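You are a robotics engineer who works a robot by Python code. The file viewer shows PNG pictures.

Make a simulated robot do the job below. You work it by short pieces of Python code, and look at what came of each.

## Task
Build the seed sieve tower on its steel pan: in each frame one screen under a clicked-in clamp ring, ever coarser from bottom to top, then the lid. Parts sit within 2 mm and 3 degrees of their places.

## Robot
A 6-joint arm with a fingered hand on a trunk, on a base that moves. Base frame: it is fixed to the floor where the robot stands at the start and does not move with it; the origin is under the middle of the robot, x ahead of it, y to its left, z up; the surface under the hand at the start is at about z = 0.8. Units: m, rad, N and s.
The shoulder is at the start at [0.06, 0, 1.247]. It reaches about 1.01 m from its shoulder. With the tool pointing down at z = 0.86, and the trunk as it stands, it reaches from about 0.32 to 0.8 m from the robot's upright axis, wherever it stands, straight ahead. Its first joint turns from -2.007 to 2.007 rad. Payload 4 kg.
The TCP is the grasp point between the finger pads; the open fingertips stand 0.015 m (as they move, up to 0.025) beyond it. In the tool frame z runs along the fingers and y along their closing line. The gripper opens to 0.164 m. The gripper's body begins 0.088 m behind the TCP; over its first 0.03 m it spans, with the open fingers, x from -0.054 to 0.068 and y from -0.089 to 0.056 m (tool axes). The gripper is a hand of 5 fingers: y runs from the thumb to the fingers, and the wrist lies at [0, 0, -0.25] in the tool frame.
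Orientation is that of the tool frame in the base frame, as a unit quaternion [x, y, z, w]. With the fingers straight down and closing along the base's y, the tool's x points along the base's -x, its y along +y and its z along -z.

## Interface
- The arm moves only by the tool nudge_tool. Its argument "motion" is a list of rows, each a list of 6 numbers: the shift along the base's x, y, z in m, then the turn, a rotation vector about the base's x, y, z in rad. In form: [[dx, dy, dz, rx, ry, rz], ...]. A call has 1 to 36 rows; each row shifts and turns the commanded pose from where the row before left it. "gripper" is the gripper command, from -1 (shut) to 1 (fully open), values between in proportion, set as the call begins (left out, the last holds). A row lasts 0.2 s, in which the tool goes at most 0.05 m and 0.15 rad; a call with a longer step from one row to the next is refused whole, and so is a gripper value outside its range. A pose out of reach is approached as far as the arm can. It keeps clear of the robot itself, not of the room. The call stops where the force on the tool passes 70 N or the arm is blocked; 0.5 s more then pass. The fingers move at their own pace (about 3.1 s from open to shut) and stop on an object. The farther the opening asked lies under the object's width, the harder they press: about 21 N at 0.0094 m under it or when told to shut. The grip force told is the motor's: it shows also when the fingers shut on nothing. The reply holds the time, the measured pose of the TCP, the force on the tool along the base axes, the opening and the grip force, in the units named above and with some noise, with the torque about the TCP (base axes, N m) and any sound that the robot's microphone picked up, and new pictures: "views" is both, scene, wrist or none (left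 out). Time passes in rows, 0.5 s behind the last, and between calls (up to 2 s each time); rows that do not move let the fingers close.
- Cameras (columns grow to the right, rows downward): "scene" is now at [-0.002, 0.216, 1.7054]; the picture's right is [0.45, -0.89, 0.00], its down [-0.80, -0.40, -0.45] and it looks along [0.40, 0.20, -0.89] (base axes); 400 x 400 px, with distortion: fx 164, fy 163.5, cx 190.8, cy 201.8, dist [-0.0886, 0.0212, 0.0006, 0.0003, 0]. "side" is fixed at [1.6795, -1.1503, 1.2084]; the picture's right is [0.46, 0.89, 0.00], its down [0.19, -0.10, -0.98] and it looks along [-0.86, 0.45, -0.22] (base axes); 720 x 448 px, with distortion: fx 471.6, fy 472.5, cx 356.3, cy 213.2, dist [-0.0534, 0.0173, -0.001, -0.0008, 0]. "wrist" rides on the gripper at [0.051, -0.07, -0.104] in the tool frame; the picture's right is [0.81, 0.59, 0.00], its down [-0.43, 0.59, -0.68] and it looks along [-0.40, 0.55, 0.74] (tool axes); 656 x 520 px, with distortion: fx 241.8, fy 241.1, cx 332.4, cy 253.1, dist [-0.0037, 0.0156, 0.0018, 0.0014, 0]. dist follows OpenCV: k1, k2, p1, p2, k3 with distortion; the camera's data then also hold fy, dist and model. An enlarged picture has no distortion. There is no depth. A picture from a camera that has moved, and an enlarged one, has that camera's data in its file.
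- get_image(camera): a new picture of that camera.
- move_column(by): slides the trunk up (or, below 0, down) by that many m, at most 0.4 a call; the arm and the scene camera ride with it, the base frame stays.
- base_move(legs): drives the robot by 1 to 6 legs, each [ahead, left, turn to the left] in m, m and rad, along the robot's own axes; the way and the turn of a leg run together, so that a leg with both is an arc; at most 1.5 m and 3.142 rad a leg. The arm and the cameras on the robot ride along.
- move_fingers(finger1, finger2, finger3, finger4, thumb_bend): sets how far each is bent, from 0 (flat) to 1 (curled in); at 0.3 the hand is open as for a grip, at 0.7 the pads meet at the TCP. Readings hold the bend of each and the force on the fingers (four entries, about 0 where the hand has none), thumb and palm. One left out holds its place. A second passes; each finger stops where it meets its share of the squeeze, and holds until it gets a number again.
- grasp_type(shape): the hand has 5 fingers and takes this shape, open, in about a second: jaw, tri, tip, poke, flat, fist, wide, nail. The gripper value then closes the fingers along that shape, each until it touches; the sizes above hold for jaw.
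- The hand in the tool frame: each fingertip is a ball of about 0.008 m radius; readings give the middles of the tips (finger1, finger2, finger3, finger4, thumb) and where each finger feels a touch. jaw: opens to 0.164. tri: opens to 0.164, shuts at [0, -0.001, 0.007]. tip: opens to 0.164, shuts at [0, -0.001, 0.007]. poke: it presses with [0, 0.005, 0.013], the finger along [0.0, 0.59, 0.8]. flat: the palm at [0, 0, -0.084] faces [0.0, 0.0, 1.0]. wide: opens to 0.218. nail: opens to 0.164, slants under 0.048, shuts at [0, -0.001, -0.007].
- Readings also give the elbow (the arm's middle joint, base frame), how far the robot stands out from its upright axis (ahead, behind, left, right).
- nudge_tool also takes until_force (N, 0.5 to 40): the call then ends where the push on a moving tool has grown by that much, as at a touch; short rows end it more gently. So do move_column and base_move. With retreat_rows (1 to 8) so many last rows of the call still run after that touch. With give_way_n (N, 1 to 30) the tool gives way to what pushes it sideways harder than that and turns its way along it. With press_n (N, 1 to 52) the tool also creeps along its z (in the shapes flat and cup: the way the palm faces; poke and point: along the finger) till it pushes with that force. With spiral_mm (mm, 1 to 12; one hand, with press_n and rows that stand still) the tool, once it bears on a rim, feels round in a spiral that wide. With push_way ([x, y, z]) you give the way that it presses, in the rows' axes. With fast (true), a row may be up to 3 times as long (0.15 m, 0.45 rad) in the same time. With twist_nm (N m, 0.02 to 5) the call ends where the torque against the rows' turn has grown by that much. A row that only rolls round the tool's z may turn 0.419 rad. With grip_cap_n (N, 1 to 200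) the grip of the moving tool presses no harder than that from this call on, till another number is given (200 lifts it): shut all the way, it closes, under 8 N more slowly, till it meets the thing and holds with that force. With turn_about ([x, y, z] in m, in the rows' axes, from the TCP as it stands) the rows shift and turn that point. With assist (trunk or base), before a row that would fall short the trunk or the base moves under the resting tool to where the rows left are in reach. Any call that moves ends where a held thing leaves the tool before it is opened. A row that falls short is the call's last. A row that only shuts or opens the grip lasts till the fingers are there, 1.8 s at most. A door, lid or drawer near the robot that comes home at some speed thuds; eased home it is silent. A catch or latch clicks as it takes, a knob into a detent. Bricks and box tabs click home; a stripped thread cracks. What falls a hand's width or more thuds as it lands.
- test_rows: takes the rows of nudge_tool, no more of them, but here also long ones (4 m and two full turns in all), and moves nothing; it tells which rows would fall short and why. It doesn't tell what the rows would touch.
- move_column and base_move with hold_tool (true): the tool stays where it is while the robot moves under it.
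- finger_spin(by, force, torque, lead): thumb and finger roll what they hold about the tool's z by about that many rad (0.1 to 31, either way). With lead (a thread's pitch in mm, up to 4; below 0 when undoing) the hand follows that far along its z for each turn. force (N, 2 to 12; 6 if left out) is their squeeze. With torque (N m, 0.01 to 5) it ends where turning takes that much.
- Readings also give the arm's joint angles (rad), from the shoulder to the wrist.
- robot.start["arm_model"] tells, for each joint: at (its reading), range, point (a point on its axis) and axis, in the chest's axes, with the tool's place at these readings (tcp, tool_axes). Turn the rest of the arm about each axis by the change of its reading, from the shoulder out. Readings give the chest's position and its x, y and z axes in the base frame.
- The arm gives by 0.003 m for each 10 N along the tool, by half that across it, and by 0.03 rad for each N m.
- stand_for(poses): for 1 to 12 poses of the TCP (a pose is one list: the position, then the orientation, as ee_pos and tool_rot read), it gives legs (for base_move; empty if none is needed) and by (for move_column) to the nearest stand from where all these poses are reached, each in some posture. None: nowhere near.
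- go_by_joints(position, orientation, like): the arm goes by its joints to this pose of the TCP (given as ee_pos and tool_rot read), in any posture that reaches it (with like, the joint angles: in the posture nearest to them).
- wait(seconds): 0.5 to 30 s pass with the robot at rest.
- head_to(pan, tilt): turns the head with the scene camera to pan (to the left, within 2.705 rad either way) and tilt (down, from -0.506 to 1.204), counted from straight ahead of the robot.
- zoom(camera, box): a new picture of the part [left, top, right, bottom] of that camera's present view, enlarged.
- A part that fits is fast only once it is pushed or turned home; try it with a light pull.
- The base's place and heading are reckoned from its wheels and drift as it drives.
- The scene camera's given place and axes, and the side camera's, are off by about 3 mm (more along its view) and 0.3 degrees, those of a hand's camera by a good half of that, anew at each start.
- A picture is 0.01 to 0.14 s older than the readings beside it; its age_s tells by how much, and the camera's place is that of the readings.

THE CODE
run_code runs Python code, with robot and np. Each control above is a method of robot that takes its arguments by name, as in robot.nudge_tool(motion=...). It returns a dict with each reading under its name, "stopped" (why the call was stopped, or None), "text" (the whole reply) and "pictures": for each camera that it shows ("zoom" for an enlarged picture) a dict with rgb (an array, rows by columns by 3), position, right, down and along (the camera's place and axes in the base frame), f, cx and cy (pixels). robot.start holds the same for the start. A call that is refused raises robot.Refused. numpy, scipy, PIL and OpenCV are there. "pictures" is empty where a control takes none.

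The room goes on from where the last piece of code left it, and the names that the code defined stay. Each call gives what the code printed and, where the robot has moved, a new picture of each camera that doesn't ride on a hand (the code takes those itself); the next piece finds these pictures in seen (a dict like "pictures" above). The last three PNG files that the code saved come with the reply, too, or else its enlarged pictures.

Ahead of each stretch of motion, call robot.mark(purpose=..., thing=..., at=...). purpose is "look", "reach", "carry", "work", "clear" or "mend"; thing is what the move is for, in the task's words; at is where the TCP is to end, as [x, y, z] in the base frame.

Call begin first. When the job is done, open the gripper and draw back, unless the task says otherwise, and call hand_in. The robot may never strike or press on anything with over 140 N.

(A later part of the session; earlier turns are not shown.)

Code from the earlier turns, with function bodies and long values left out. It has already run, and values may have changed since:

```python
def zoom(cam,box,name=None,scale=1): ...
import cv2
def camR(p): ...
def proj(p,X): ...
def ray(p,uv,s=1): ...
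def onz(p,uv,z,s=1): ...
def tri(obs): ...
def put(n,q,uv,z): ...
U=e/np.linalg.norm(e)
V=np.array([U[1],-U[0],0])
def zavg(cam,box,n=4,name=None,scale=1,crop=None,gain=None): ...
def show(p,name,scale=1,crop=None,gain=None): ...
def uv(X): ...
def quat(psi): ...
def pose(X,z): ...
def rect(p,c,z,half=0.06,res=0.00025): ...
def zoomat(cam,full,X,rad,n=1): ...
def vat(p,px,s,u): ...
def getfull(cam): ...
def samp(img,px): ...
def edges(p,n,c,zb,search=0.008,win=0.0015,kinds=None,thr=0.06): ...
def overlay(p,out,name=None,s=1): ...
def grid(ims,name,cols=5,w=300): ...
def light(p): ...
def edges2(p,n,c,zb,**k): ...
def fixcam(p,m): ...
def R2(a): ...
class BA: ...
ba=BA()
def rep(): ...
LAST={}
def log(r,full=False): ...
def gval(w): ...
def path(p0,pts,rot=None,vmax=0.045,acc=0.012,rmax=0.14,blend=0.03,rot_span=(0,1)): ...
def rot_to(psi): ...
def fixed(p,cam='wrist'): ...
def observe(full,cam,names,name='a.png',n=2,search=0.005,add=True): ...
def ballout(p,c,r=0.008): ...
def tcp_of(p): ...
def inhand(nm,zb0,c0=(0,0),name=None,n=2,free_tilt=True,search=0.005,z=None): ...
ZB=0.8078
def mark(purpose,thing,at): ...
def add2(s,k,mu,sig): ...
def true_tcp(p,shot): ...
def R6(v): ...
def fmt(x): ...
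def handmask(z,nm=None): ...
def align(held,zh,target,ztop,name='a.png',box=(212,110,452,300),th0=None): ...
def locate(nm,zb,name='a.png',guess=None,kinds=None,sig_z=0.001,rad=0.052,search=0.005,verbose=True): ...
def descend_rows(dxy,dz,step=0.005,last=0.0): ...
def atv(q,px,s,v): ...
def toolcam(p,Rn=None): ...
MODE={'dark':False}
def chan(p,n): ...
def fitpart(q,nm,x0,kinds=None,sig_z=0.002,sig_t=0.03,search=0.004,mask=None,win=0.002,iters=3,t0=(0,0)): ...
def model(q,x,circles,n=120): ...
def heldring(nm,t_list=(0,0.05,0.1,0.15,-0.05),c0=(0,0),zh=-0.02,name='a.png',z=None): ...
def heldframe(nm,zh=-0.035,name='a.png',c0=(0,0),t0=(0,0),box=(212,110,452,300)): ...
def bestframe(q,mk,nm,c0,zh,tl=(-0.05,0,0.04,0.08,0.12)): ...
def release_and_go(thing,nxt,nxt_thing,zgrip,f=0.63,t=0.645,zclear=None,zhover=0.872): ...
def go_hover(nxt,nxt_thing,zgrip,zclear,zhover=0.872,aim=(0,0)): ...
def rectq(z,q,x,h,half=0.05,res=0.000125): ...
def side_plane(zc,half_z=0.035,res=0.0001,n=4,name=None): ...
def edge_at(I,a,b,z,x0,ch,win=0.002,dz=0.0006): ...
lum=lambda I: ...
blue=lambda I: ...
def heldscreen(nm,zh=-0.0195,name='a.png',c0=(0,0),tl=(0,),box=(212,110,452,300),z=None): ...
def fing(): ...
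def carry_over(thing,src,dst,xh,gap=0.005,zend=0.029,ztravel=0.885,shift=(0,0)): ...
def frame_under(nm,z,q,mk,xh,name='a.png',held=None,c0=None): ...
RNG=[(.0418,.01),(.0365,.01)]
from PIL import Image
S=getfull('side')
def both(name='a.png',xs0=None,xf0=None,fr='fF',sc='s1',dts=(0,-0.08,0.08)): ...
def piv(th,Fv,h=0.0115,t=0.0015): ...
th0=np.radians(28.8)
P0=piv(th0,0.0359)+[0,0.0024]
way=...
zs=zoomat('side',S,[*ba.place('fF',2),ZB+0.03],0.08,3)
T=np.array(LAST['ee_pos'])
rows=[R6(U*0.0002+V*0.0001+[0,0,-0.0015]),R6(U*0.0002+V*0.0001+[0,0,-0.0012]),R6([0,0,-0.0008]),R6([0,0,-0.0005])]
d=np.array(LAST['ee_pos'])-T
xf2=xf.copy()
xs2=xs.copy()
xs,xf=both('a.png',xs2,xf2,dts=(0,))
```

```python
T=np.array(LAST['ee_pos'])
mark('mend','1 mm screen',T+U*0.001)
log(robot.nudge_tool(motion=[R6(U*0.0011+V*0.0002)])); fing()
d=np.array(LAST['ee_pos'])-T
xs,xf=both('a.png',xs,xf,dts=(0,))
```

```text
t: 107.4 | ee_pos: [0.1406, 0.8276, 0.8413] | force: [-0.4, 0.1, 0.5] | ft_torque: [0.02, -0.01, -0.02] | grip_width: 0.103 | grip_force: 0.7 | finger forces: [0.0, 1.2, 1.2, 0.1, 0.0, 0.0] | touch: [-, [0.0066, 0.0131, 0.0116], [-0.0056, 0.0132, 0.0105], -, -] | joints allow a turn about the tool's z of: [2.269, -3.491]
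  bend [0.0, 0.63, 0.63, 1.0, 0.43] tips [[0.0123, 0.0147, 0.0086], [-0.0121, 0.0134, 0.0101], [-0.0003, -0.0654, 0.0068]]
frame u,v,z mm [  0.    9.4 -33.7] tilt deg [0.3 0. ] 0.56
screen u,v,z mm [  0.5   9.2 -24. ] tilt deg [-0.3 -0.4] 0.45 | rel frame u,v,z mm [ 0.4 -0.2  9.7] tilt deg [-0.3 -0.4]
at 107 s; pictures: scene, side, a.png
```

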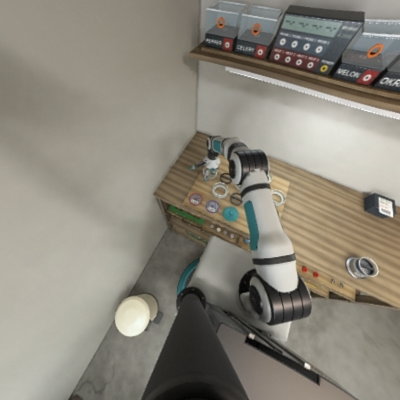

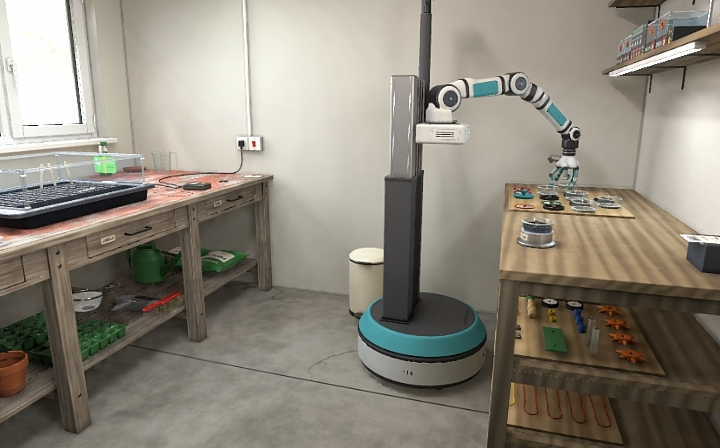

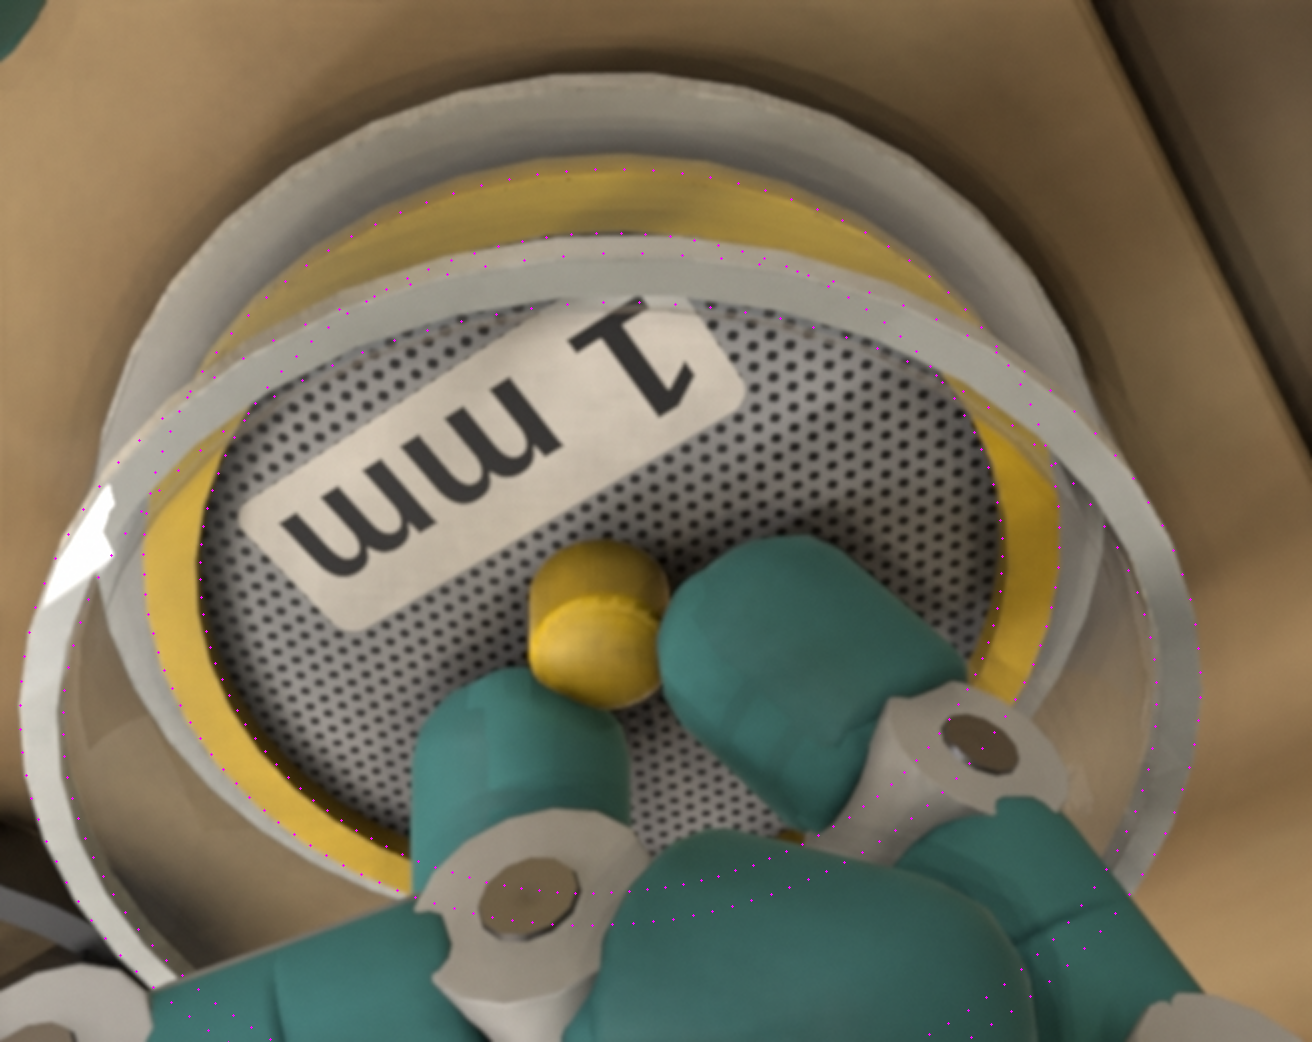

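```python
T=np.array(LAST['ee_pos'])
POS={'fF':(T+xf[:3])[:2]}; print(POS, 'vs plan uv',1000*(POS['fF']-ba.place('fF',2))@U[:2],1000*(POS['fF']-ba.place('fF',2))@V[:2])
mark('clear','1 mm screen',T+[0,0,0.03])
log(robot.move_fingers(finger2=0.615,finger3=0.615)); fing()
xs,xf=both('a.png',xs,xf,dts=(0,))
for n in ['rE','rA','rB','rC','rD','fA','fB','fC','fD','s2','s3','s4','s6','lid']:
    c=ba.place(n,2); print(n,np.round(c,4),np.round([c@U[:2],c@V[:2]],4))
```

```text
{'fF': array([0.1473, 0.8342])} vs plan uv 1.55619039890211 -13.258233717473466
t: 108.6 | ee_pos: [0.1408, 0.8274, 0.8412] | force: [-0.6, -1.1, 0.3] | mean force: [-0.11, -0.17, 0.18] | ft_torque: [0.03, 0.01, -0.01] | grip_width: 0.103 | grip_force: 0.3 | finger forces: [0.0, 0.2, 0.1, 0.0, 0.1, 0.0]
  bend [0.0, 0.6, 0.6, 1.0, 0.43] tips [[0.0164, 0.0216, 0.009], [-0.0149, 0.0216, 0.0101], [-0.0003, -0.0654, 0.0068]]
frame u,v,z mm [  1.   10.  -33.5] tilt deg [ 0.4 -0. ] 0.52
screen u,v,z mm [  1.2  10.4 -24.1] tilt deg [-0.5 -0.2] 0.7 | rel frame u,v,z mm [0.2 0.4 9.4] tilt deg [-0.5 -0.2]
rE [0.3963 0.7647] [0.2701 0.8179]
rA [0.3933 0.4459] [0.0441 0.5929]
rB [0.3948 0.6054] [0.1572 0.7054]
rC [0.2354 0.604 ] [0.2675 0.5904]
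rD [0.2369 0.7634] [0.3805 0.7029]
fA [0.4737 0.5265] [0.0457 0.7067]
fB [0.4751 0.6858] [0.1586 0.819 ]
fC [0.3158 0.6844] [0.2689 0.7041]
fD [0.1565 0.6832] [0.3793 0.5893]
s2 [-0.003   0.6817] [0.4898 0.4743]
s3 [0.3144 0.5251] [0.1559 0.5918]
s4 [0.076 0.603] [0.3782 0.4757]
s6 [0.3128 0.3656] [0.043  0.4793]
lid [0.1549 0.5237] [0.2664 0.4768]
at 109 s; pictures: scene, side, a.png
```

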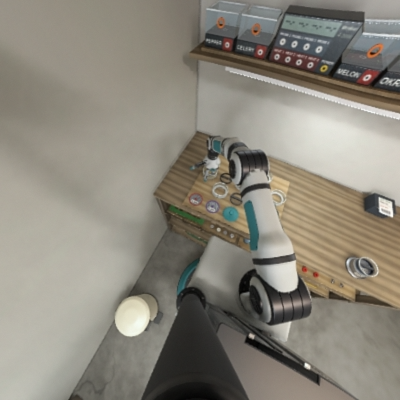

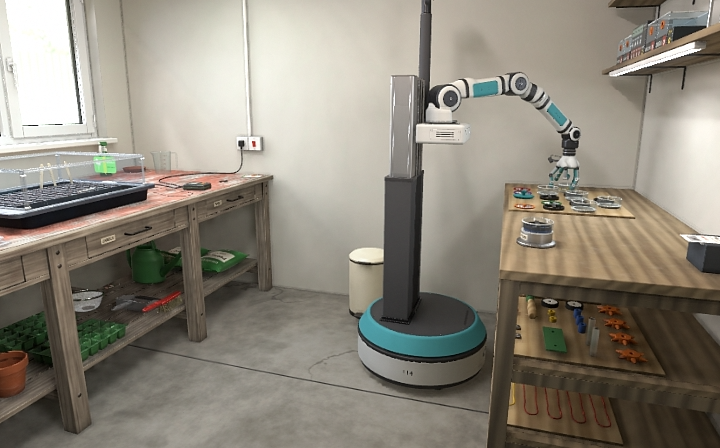

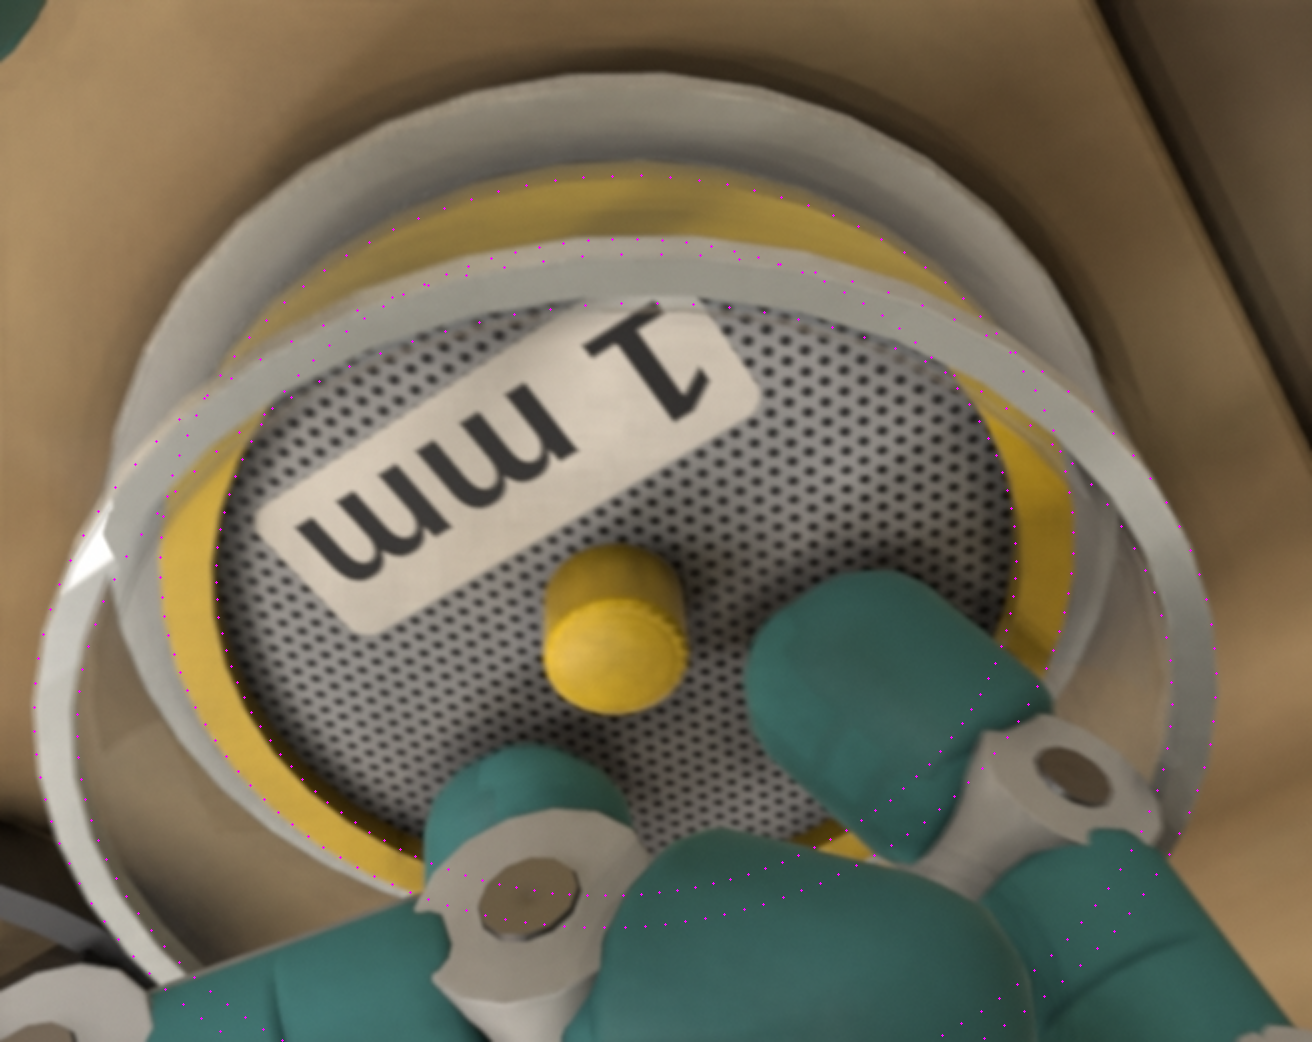

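```python
POS['fF']=(np.array(LAST['ee_pos'])+xf[:3])[:2]
if '_place0' not in globals():
    _place0=ba.place
    ba.place=lambda n,s=2: np.array(POS[n]) if n in POS else _place0(n,s)
go_hover('rE','clamp ring',0.8263,0.866,zhover=0.872,aim=(V*-0.0015)[:2])
log(robot.move_fingers(finger2=0.63,finger3=0.63,thumb_bend=0.635)); fing()
MODE['dark']=False
x=locate('rE',ZB)
```

```text
11 every row is in reach
t: 109.7 | ee_pos: [0.1408, 0.8273, 0.8477] | force: [0.1, 0.2, 0.3] | ft_torque: [0.01, -0.02, 0.0] | grip_width: 0.103 | grip_force: 0.0 | finger forces: [0.0, 0.0, 0.1, 0.1, 0.0, 0.1] | joints allow a turn about the tool's z of: [2.269, -3.491] | stopped in row 3: the held thing left the tool; the commanded pose is now the measured one
t: 111.0 | ee_pos: [0.1408, 0.8271, 0.8478] | force: [0.5, -0.1, 1.1] | mean force: [-0.01, 0.22, -0.32] | ft_torque: [-0.01, -0.02, -0.03] | grip_width: 0.0996 | grip_force: 0.5 | finger forces: [0.1, 0.1, 0.1, 0.0, 0.1, 0.0]
  bend [0.0, 0.63, 0.63, 1.0, 0.58] tips [[0.0131, 0.0184, 0.0056], [-0.0134, 0.0184, 0.0072], [-0.0006, -0.0389, 0.0099]]
rE from TCP u,v,z mm [-220.9  140.5  -39.4] tilt deg [-0.  0.] 0.85 [('ro', 19), ('ri', 5), ('rib', 22)] | against plan uv [2.4 1.4]
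at 111 s; pictures: scene, side, a.png
```

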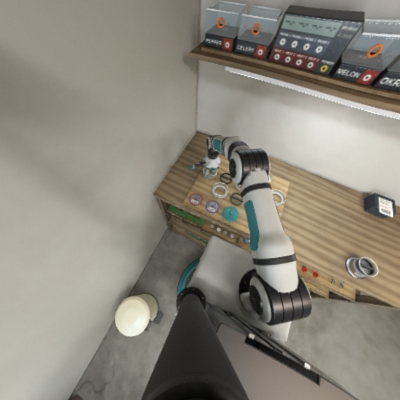

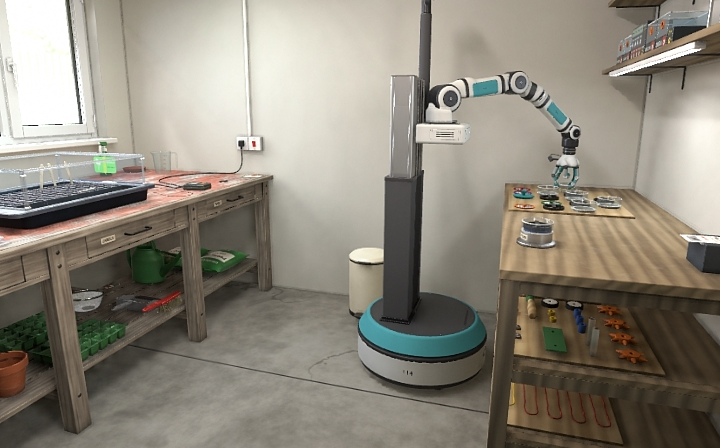

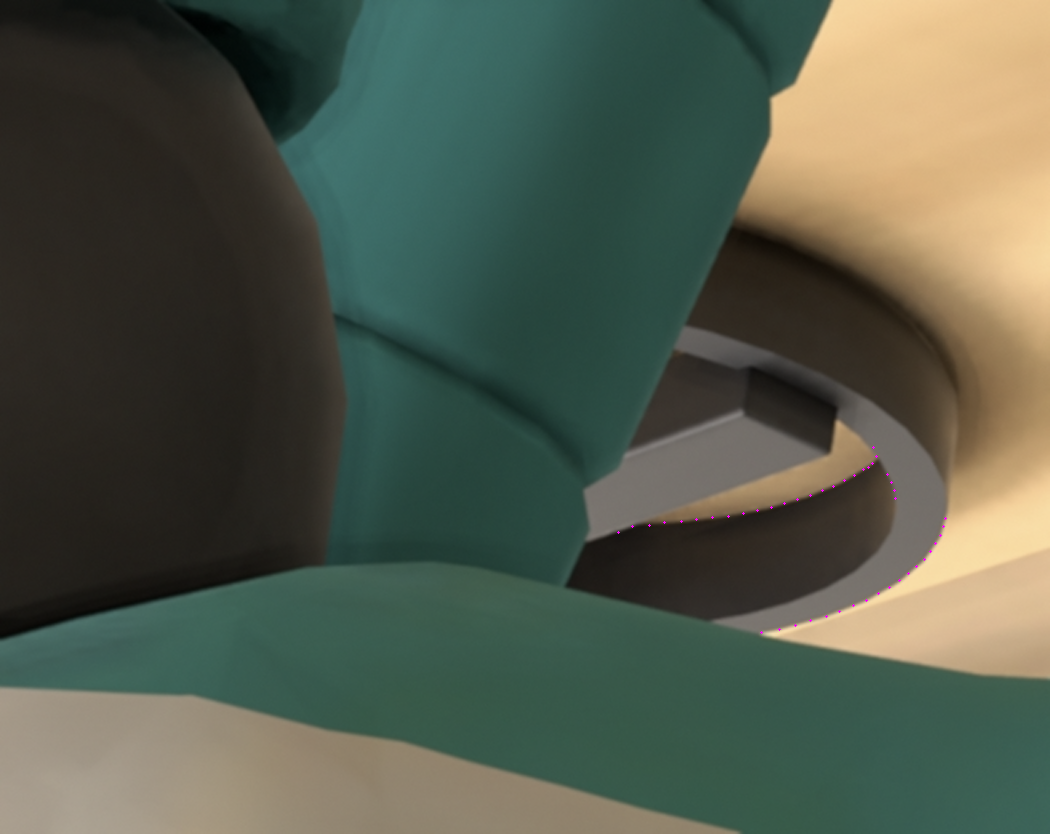

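```python
z=zavg('wrist',(235,130,465,312),2,'a.png',2)
zs=zoomat('side',S,[*ba.place('fF',2),ZB+0.03],0.08,3); show(zs,'b.png',1.8)
```

```text
at 111 s; pictures: a.png, b.png
```

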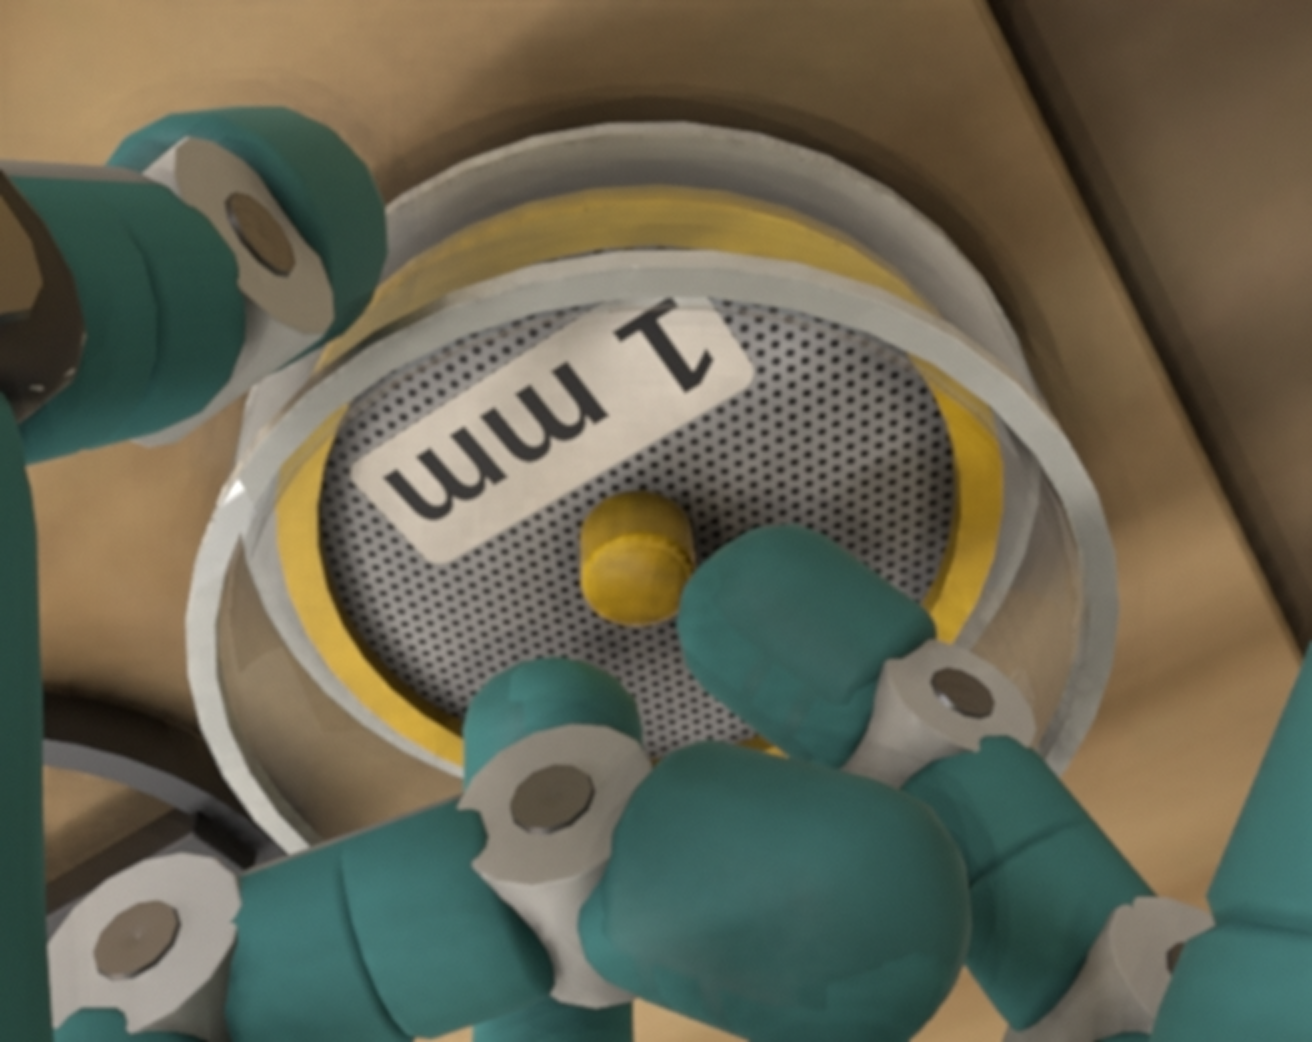

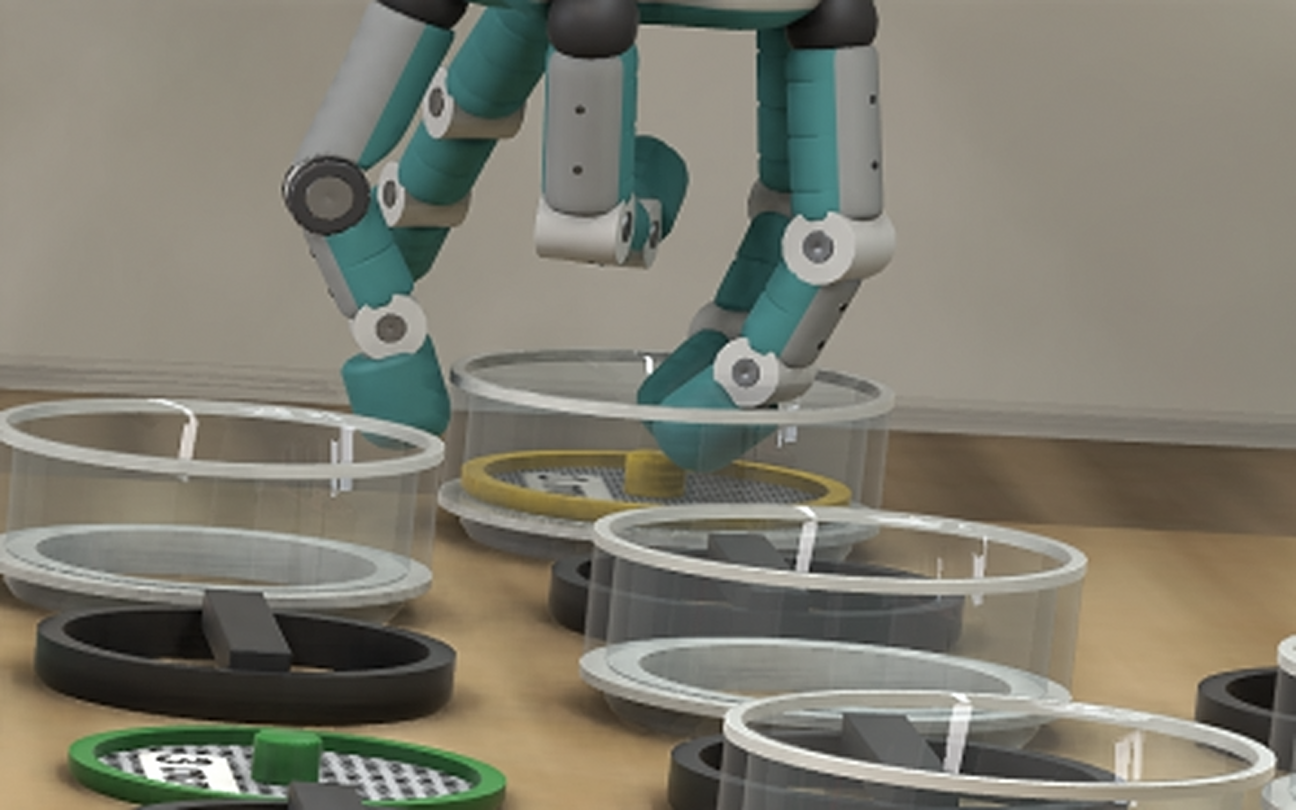

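```python
T=np.array(LAST['ee_pos'])
mark('mend','frame',T)
log(robot.move_fingers(thumb_bend=0.555)); fing()
xf2=xf.copy(); xf2[:3]=V*0.014+[0,0,ZB-T[2]]; xs2=xf2.copy(); xs2[2]+=0.010
xs,xf=both('b.png',xs2,xf2,dts=(0,))
POS['fF']=(np.array(LAST['ee_pos'])+xf[:3])[:2]
go_hover('rE','clamp ring',0.8263,0.866,zhover=0.872,aim=(V*-0.0015)[:2])
if not LAST['stopped']:
    log(robot.move_fingers(thumb_bend=0.635)); fing()
    x=locate('rE',ZB)
```

```text
t: 111.9 | ee_pos: [0.1408, 0.8271, 0.8478] | force: [-0.8, -0.7, -0.6] | mean force: [-0.19, 0.0, -0.13] | ft_torque: [0.01, 0.0, 0.03] | grip_width: 0.0996 | grip_force: 0.0 | finger forces: [0.0, 0.1, 0.0, 0.0, 0.1, 0.0]
  bend [0.0, 0.63, 0.63, 1.0, 0.55] tips [[0.0131, 0.0184, 0.0056], [-0.0134, 0.0184, 0.0072], [-0.0005, -0.0386, 0.0063]]
frame u,v,z mm [  1.7  17.9 -39.3] tilt deg [0.3 0. ] 0.57
screen u,v,z mm [  1.9  17.5 -29.8] tilt deg [-0.4  0. ] 0.33 | rel frame u,v,z mm [ 0.1 -0.4  9.5] tilt deg [-0.4  0. ]
11 every row is in reach
t: 114.6 | ee_pos: [0.3963, 0.7663, 0.8715] | force: [-0.4, -1.5, 0.3] | ft_torque: [0.01, -0.05, 0.03] | grip_width: 0.0996 | grip_force: 0.0 | finger forces: [0.0, 0.0, 0.0, 0.1, 0.0, 0.0] | joints allow a turn about the tool's z of: [2.618, -3.142]
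t: 115.7 | ee_pos: [0.396, 0.7664, 0.8715] | force: [-0.2, 0.3, 0.6] | mean force: [0.15, -0.24, -0.04] | ft_torque: [-0.01, -0.02, -0.01] | grip_width: 0.1003 | grip_force: 0.1 | finger forces: [0.0, 0.1, 0.0, 0.0, 0.0, 0.0]
  bend [0.0, 0.63, 0.63, 1.0, 0.62] tips [[0.0131, 0.0184, 0.0056], [-0.0134, 0.0184, 0.0072], [-0.0006, -0.023, 0.006]]
rE from TCP u,v,z mm [ -0.6  -2.1 -63.8] tilt deg [ 0. -0.] 0.26 [('ro', 53), ('ri', 29), ('rib', 37)] | against plan uv [ 0.9 -1.2]
at 116 s; pictures: scene, side, b.png, a.png
```

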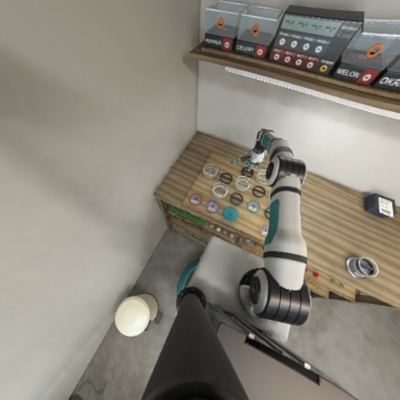

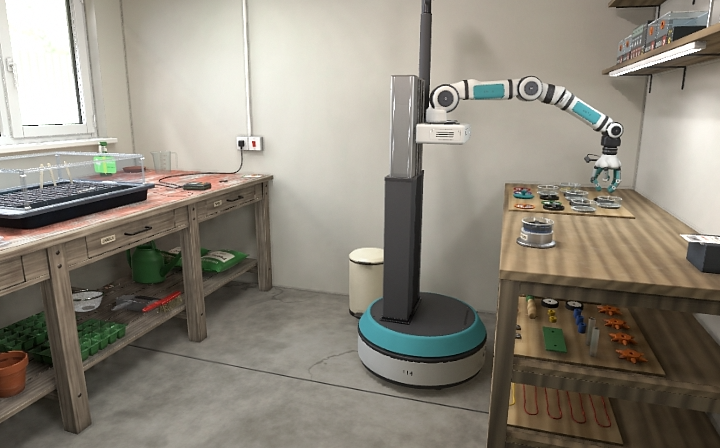

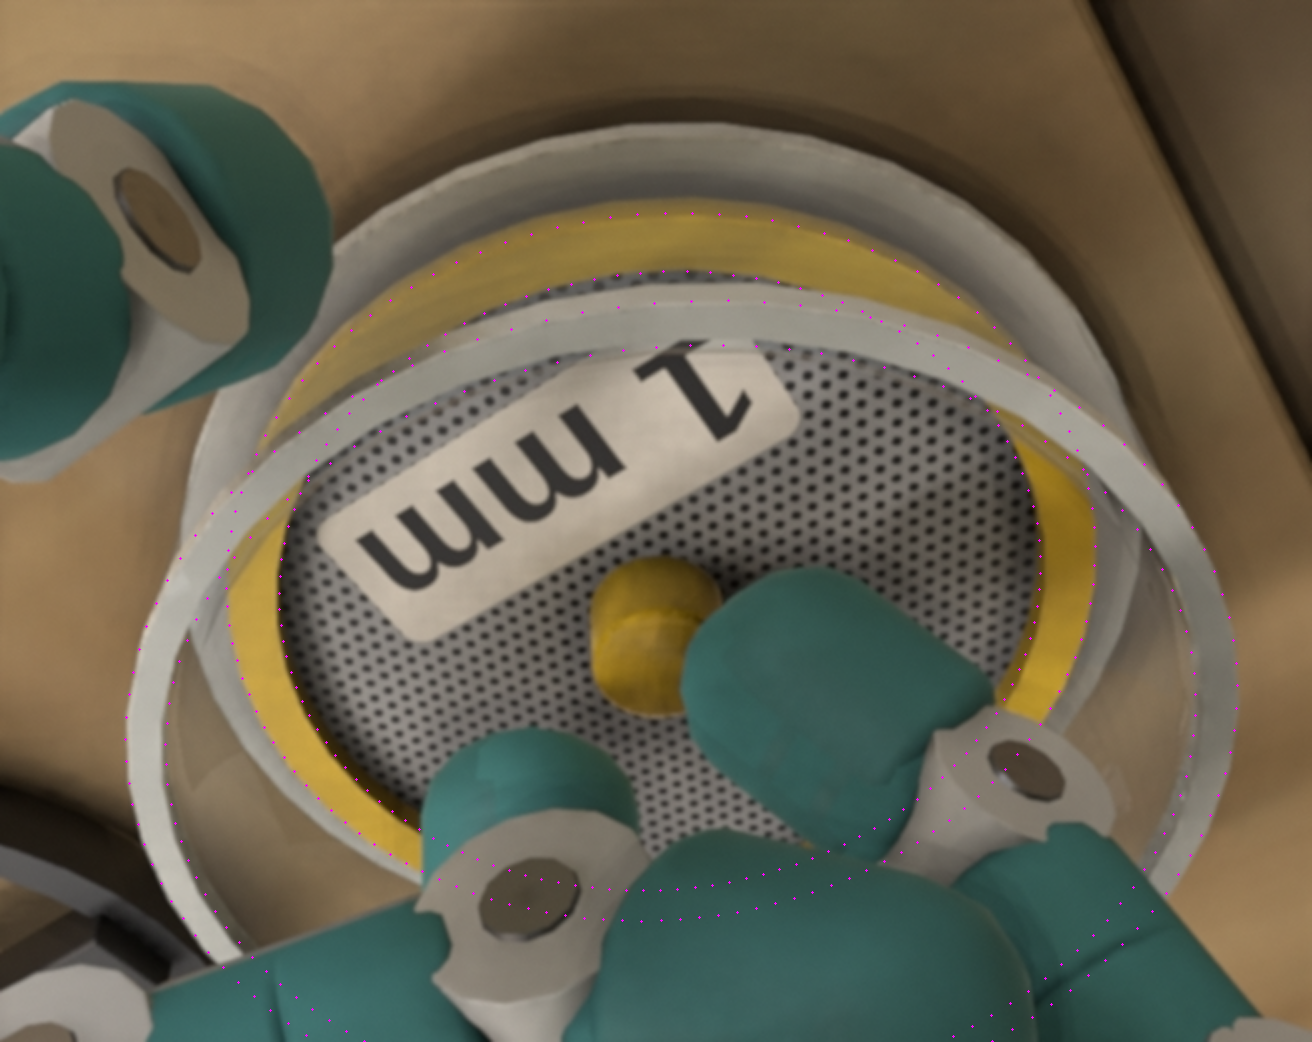

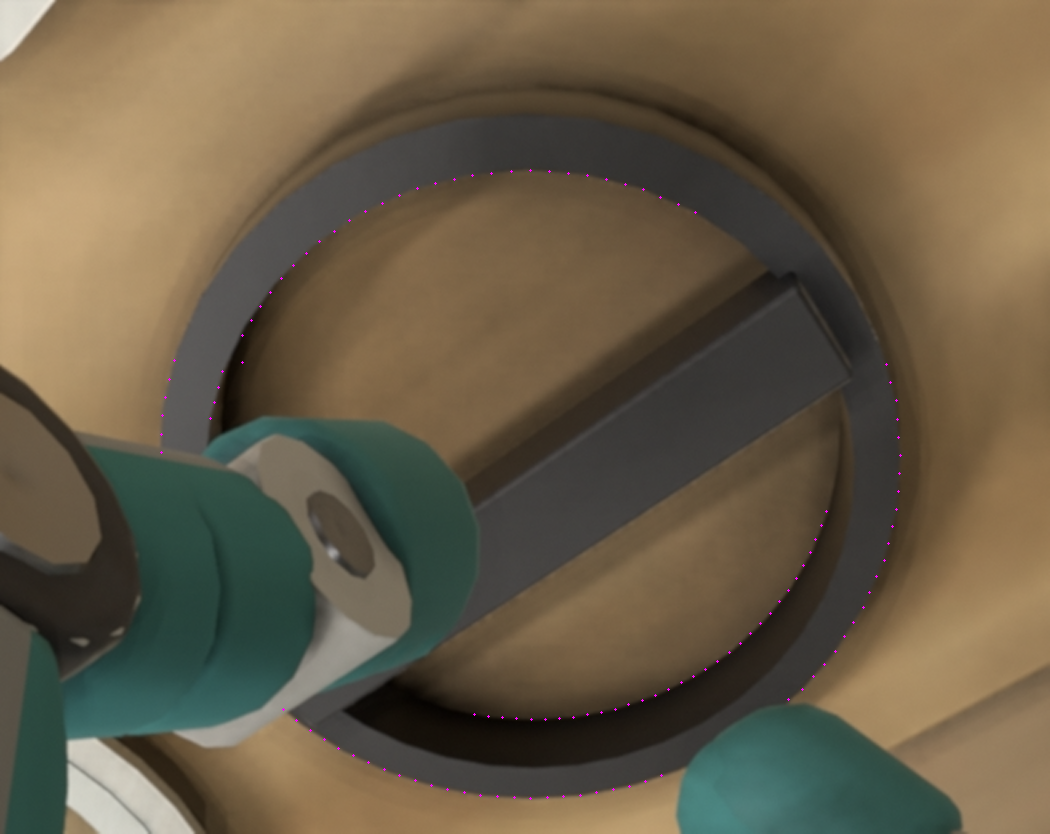

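```python
def bar_heading(x,z=None,name='a.png',zb=None):
    """the heading of a resting ring's bar against U, from its two top edges"""
    W=getfull('wrist'); T=np.array(LAST['ee_pos'])
    z=zoomat('wrist',W,T+x[:3]+[0,0,0.005],0.052,2); q=toolcam(z)
    res=0.0002; a=np.arange(-0.045,0.045,res); 
    X=x[:3]+[0,0,0.0145]+(-a[None,:,None])*U+(-a[:,None,None])*V
    px=proj(q,X.reshape(-1,3)).reshape(len(a),len(a),2).astype(np.float32)
    I=cv2.remap(z['rgb'].astype(np.float32),px[...,0],px[...,1],cv2.INTER_CUBIC)
    J=cv2.resize(np.clip(255*(np.clip(I,0,255)/255)**0.7,0,255).astype(np.uint8),None,fx=2,fy=2)
    for vv in(-0.006,0.006):
        y=int(round((0.045-vv)/res*2)); J[y,::6]=(255,0,255)
    Image.fromarray(J).save(name)
bar_heading(x)
```

```text
at 116 s; pictures: a.png
```

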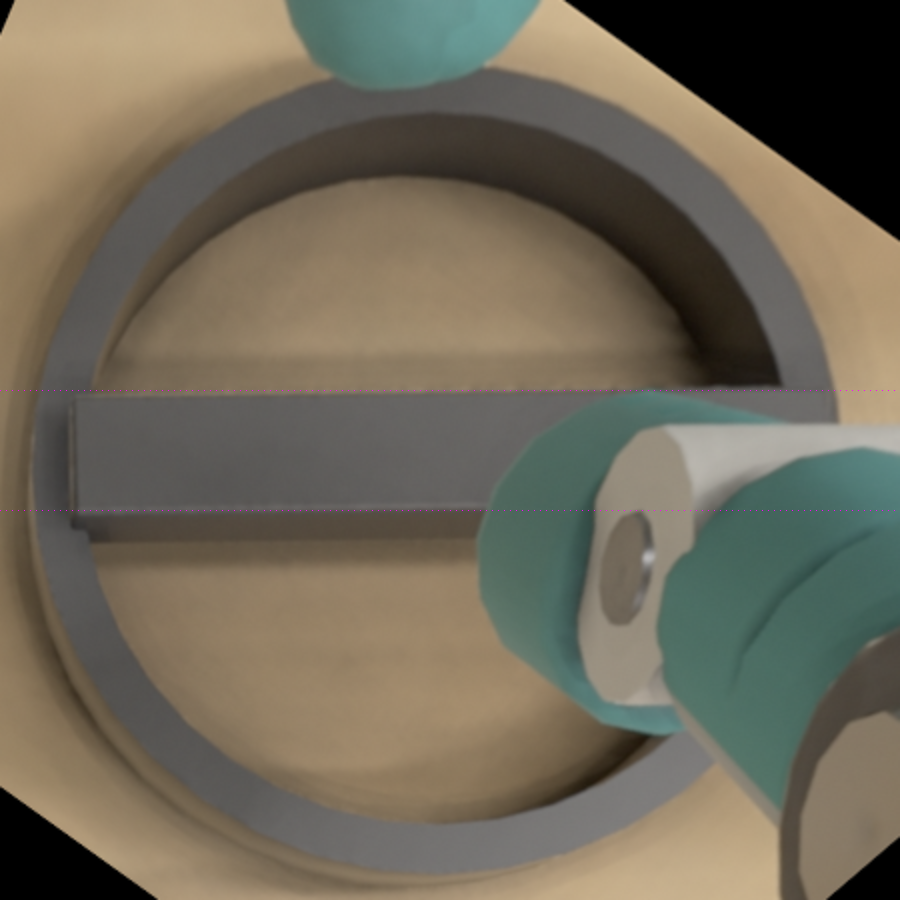

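```python
def ring_down(x):
    T=np.array(LAST['ee_pos']); d=x[:2]+V[:2]*0.0015; dz=x[2]+0.0185
    mark('reach','clamp ring',T+[*d,dz])
    rows=path(T,[T+[*d,dz*0.5],T+[*d,dz]],acc=0.003,vmax=0.012,blend=0.008)
    log(robot.nudge_tool(motion=rows,grip_cap_n=20)); fing()
ring_down(x)
if not LAST['stopped'] and max(LAST['finger forces'])<0.8:
    xh,z,q,mk=heldring('rE',t_list=(0,),c0=(-0.0015*V)[:2],zh=-0.0185)
```

```text
t: 117.6 | ee_pos: [0.3976, 0.7659, 0.8263] | force: [-0.1, -0.7, -0.7] | ft_torque: [-0.03, 0.0, 0.0] | grip_width: 0.1003 | grip_force: 0.1 | finger forces: [0.0, 0.0, 0.1, 0.1, 0.0, 0.0] | joints allow a turn about the tool's z of: [2.793, -3.142]
  bend [0.0, 0.63, 0.63, 1.0, 0.62] tips [[0.0131, 0.0184, 0.0056], [-0.0134, 0.0184, 0.0072], [-0.0006, -0.023, 0.006]]
rE u,v,z mm [  0.9  -1.5 -19. ] tilt deg [1.2 0.4] 0.51
at 118 s; pictures: scene, side, a.png
```

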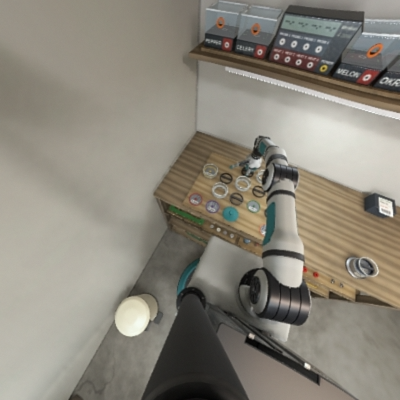

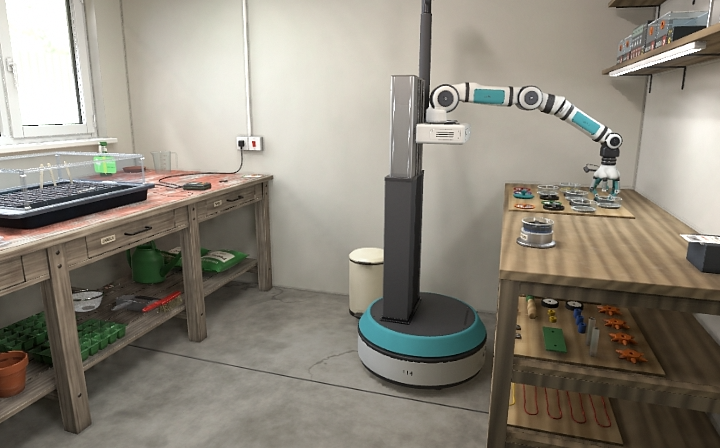

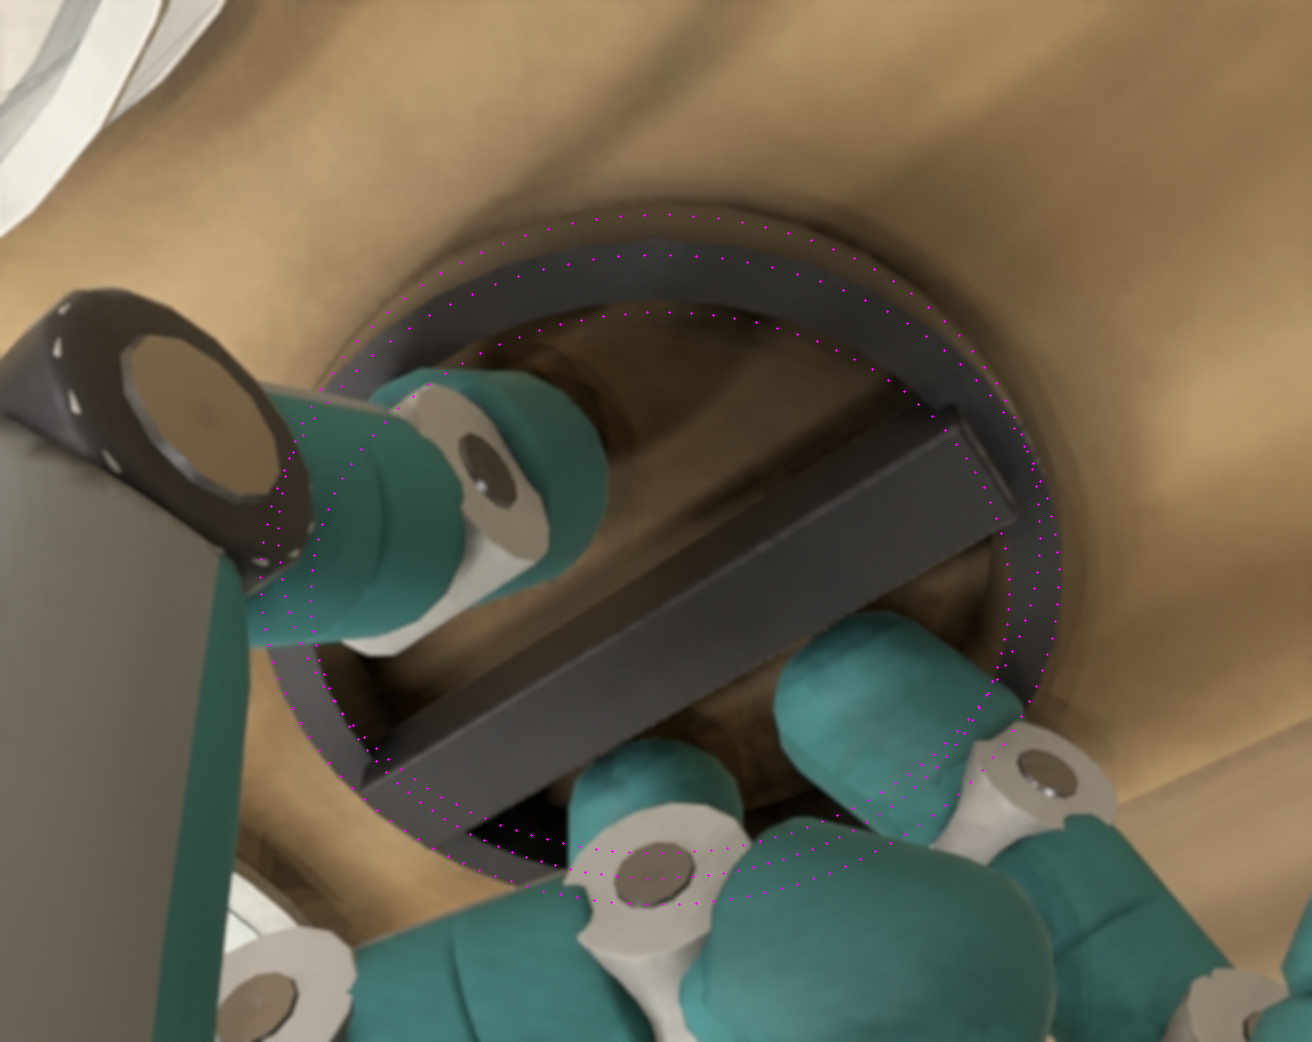

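```python
log(robot.move_fingers(finger2=0.76,finger3=0.76,thumb_bend=0.70)); fing()
log(robot.wait(seconds=0.6)); fing()
xh,z,q,mk=heldring('rE',c0=(-0.0015*V)[:2],zh=-0.019)
```

```text
t: 118.8 | ee_pos: [0.3982, 0.7663, 0.8269] | force: [0.6, -0.7, 0.3] | mean force: [-0.12, -0.21, 0.26] | ft_torque: [-0.01, 0.01, 0.03] | grip_width: 0.1029 | grip_force: 14.5 | finger forces: [0.0, 6.9, 7.0, 0.1, 13.8, 0.0] | touch: [-, [0.007, 0.0082, 0.0068], [-0.0082, 0.0075, 0.0067], -, [0.0008, -0.0046, 0.0075]]
  bend [0.0, 0.67, 0.66, 1.0, 0.7] tips [[0.0079, 0.0127, 0.0071], [-0.0083, 0.0127, 0.0068], [0.0011, -0.0091, 0.0085]]
t: 119.4 | ee_pos: [0.3984, 0.7664, 0.8268] | force: [0.6, -0.2, 1.4] | mean force: [0.08, 0.0, 0.58] | ft_torque: [0.06, -0.07, -0.02] | grip_width: 0.1029 | grip_force: 14.0 | finger forces: [0.1, 7.3, 7.1, 0.0, 13.7, 0.1] | touch: [-, [0.0067, 0.0073, 0.0073], [-0.0072, 0.0077, 0.0061], -, [0.0003, -0.0043, 0.0071]]
  bend [0.0, 0.66, 0.66, 1.0, 0.7] tips [[0.0073, 0.014, 0.0065], [-0.0083, 0.0144, 0.0069], [-0.0002, -0.009, 0.0073]]
rE u,v,z mm [  1.    2.1 -19.8] tilt deg [ 0.8 -1.4] 0.99
at 119 s; pictures: scene, side, a.png
```

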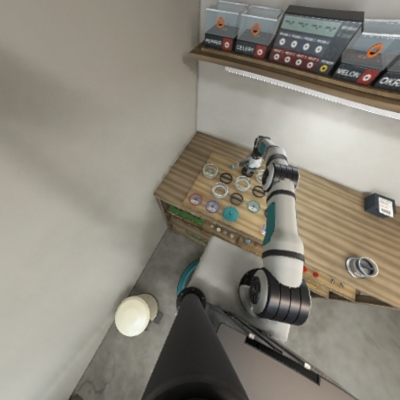

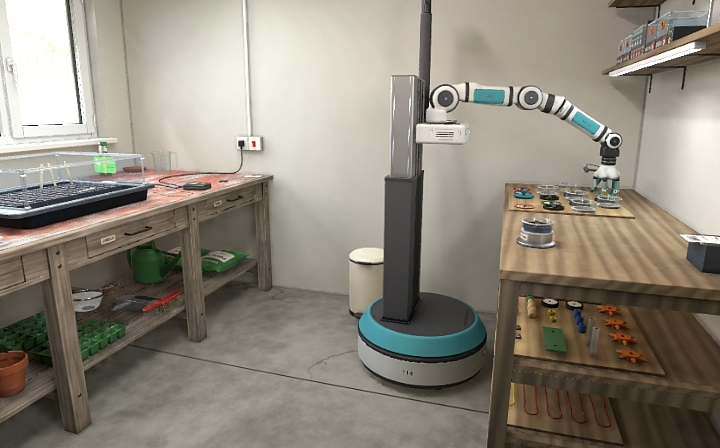

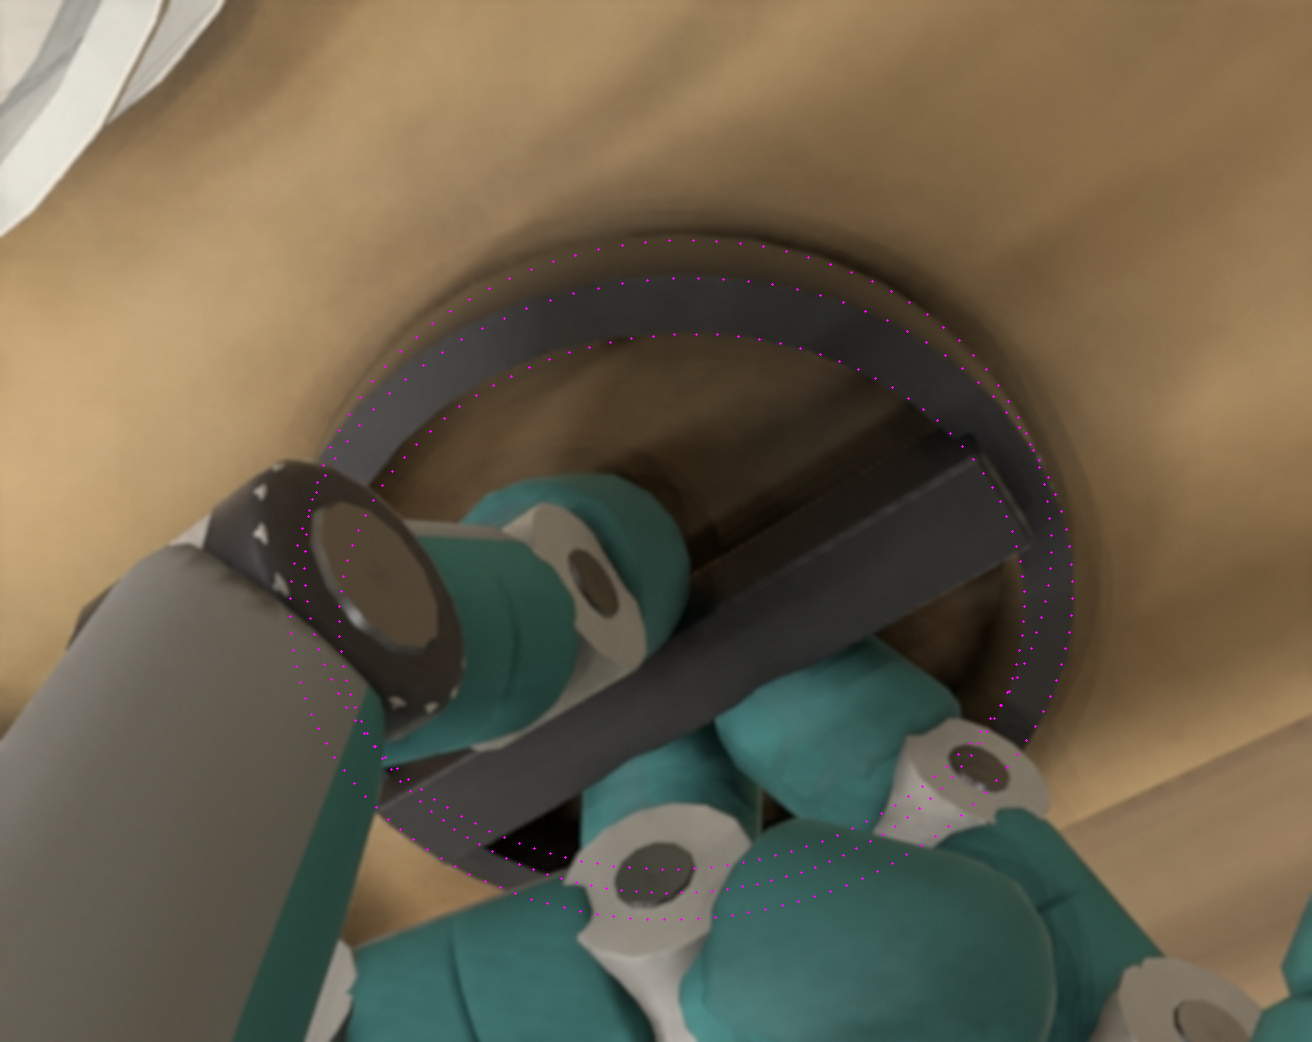

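```python
carry_over('clamp ring','rE','fF',xh,gap=0.005,zend=0.035,ztravel=0.882)
xh,z,q,mk=heldring('rE',c0=xh[:2],zh=xh[2],name=None)
xt,d=frame_under('fF',z,q,mk,xh,held=RNG)
```

```text
13 every row is in reach
t: 122.2 | ee_pos: [0.1497, 0.8372, 0.8704] | force: [0.5, 0.7, -0.5] | ft_torque: [0.0, -0.02, 0.01] | grip_width: 0.1028 | grip_force: 14.0 | finger forces: [0.1, 7.3, 7.3, 0.0, 14.1, 0.0] | touch: [-, [0.0073, 0.0089, 0.0058], [-0.0069, 0.0093, 0.0064], -, [-0.0002, -0.0026, 0.0064]] | joints allow a turn about the tool's z of: [2.269, -3.491]
  bend [0.0, 0.66, 0.66, 1.0, 0.7] tips [[0.0073, 0.014, 0.0065], [-0.0071, 0.0147, 0.0066], [-0.0003, -0.0083, 0.007]]
rE u,v,z mm [  1.2   0.9 -19.3] tilt deg [5.3 0.1] 0.33
fF u,v,z mm [  1.6   4.3 -62.8] tilt deg [0. 0.] 0.47 [20, 38, 36] d uv mm [0.5 3.3] gap 5.5
at 122 s; pictures: scene, side, a.png
```

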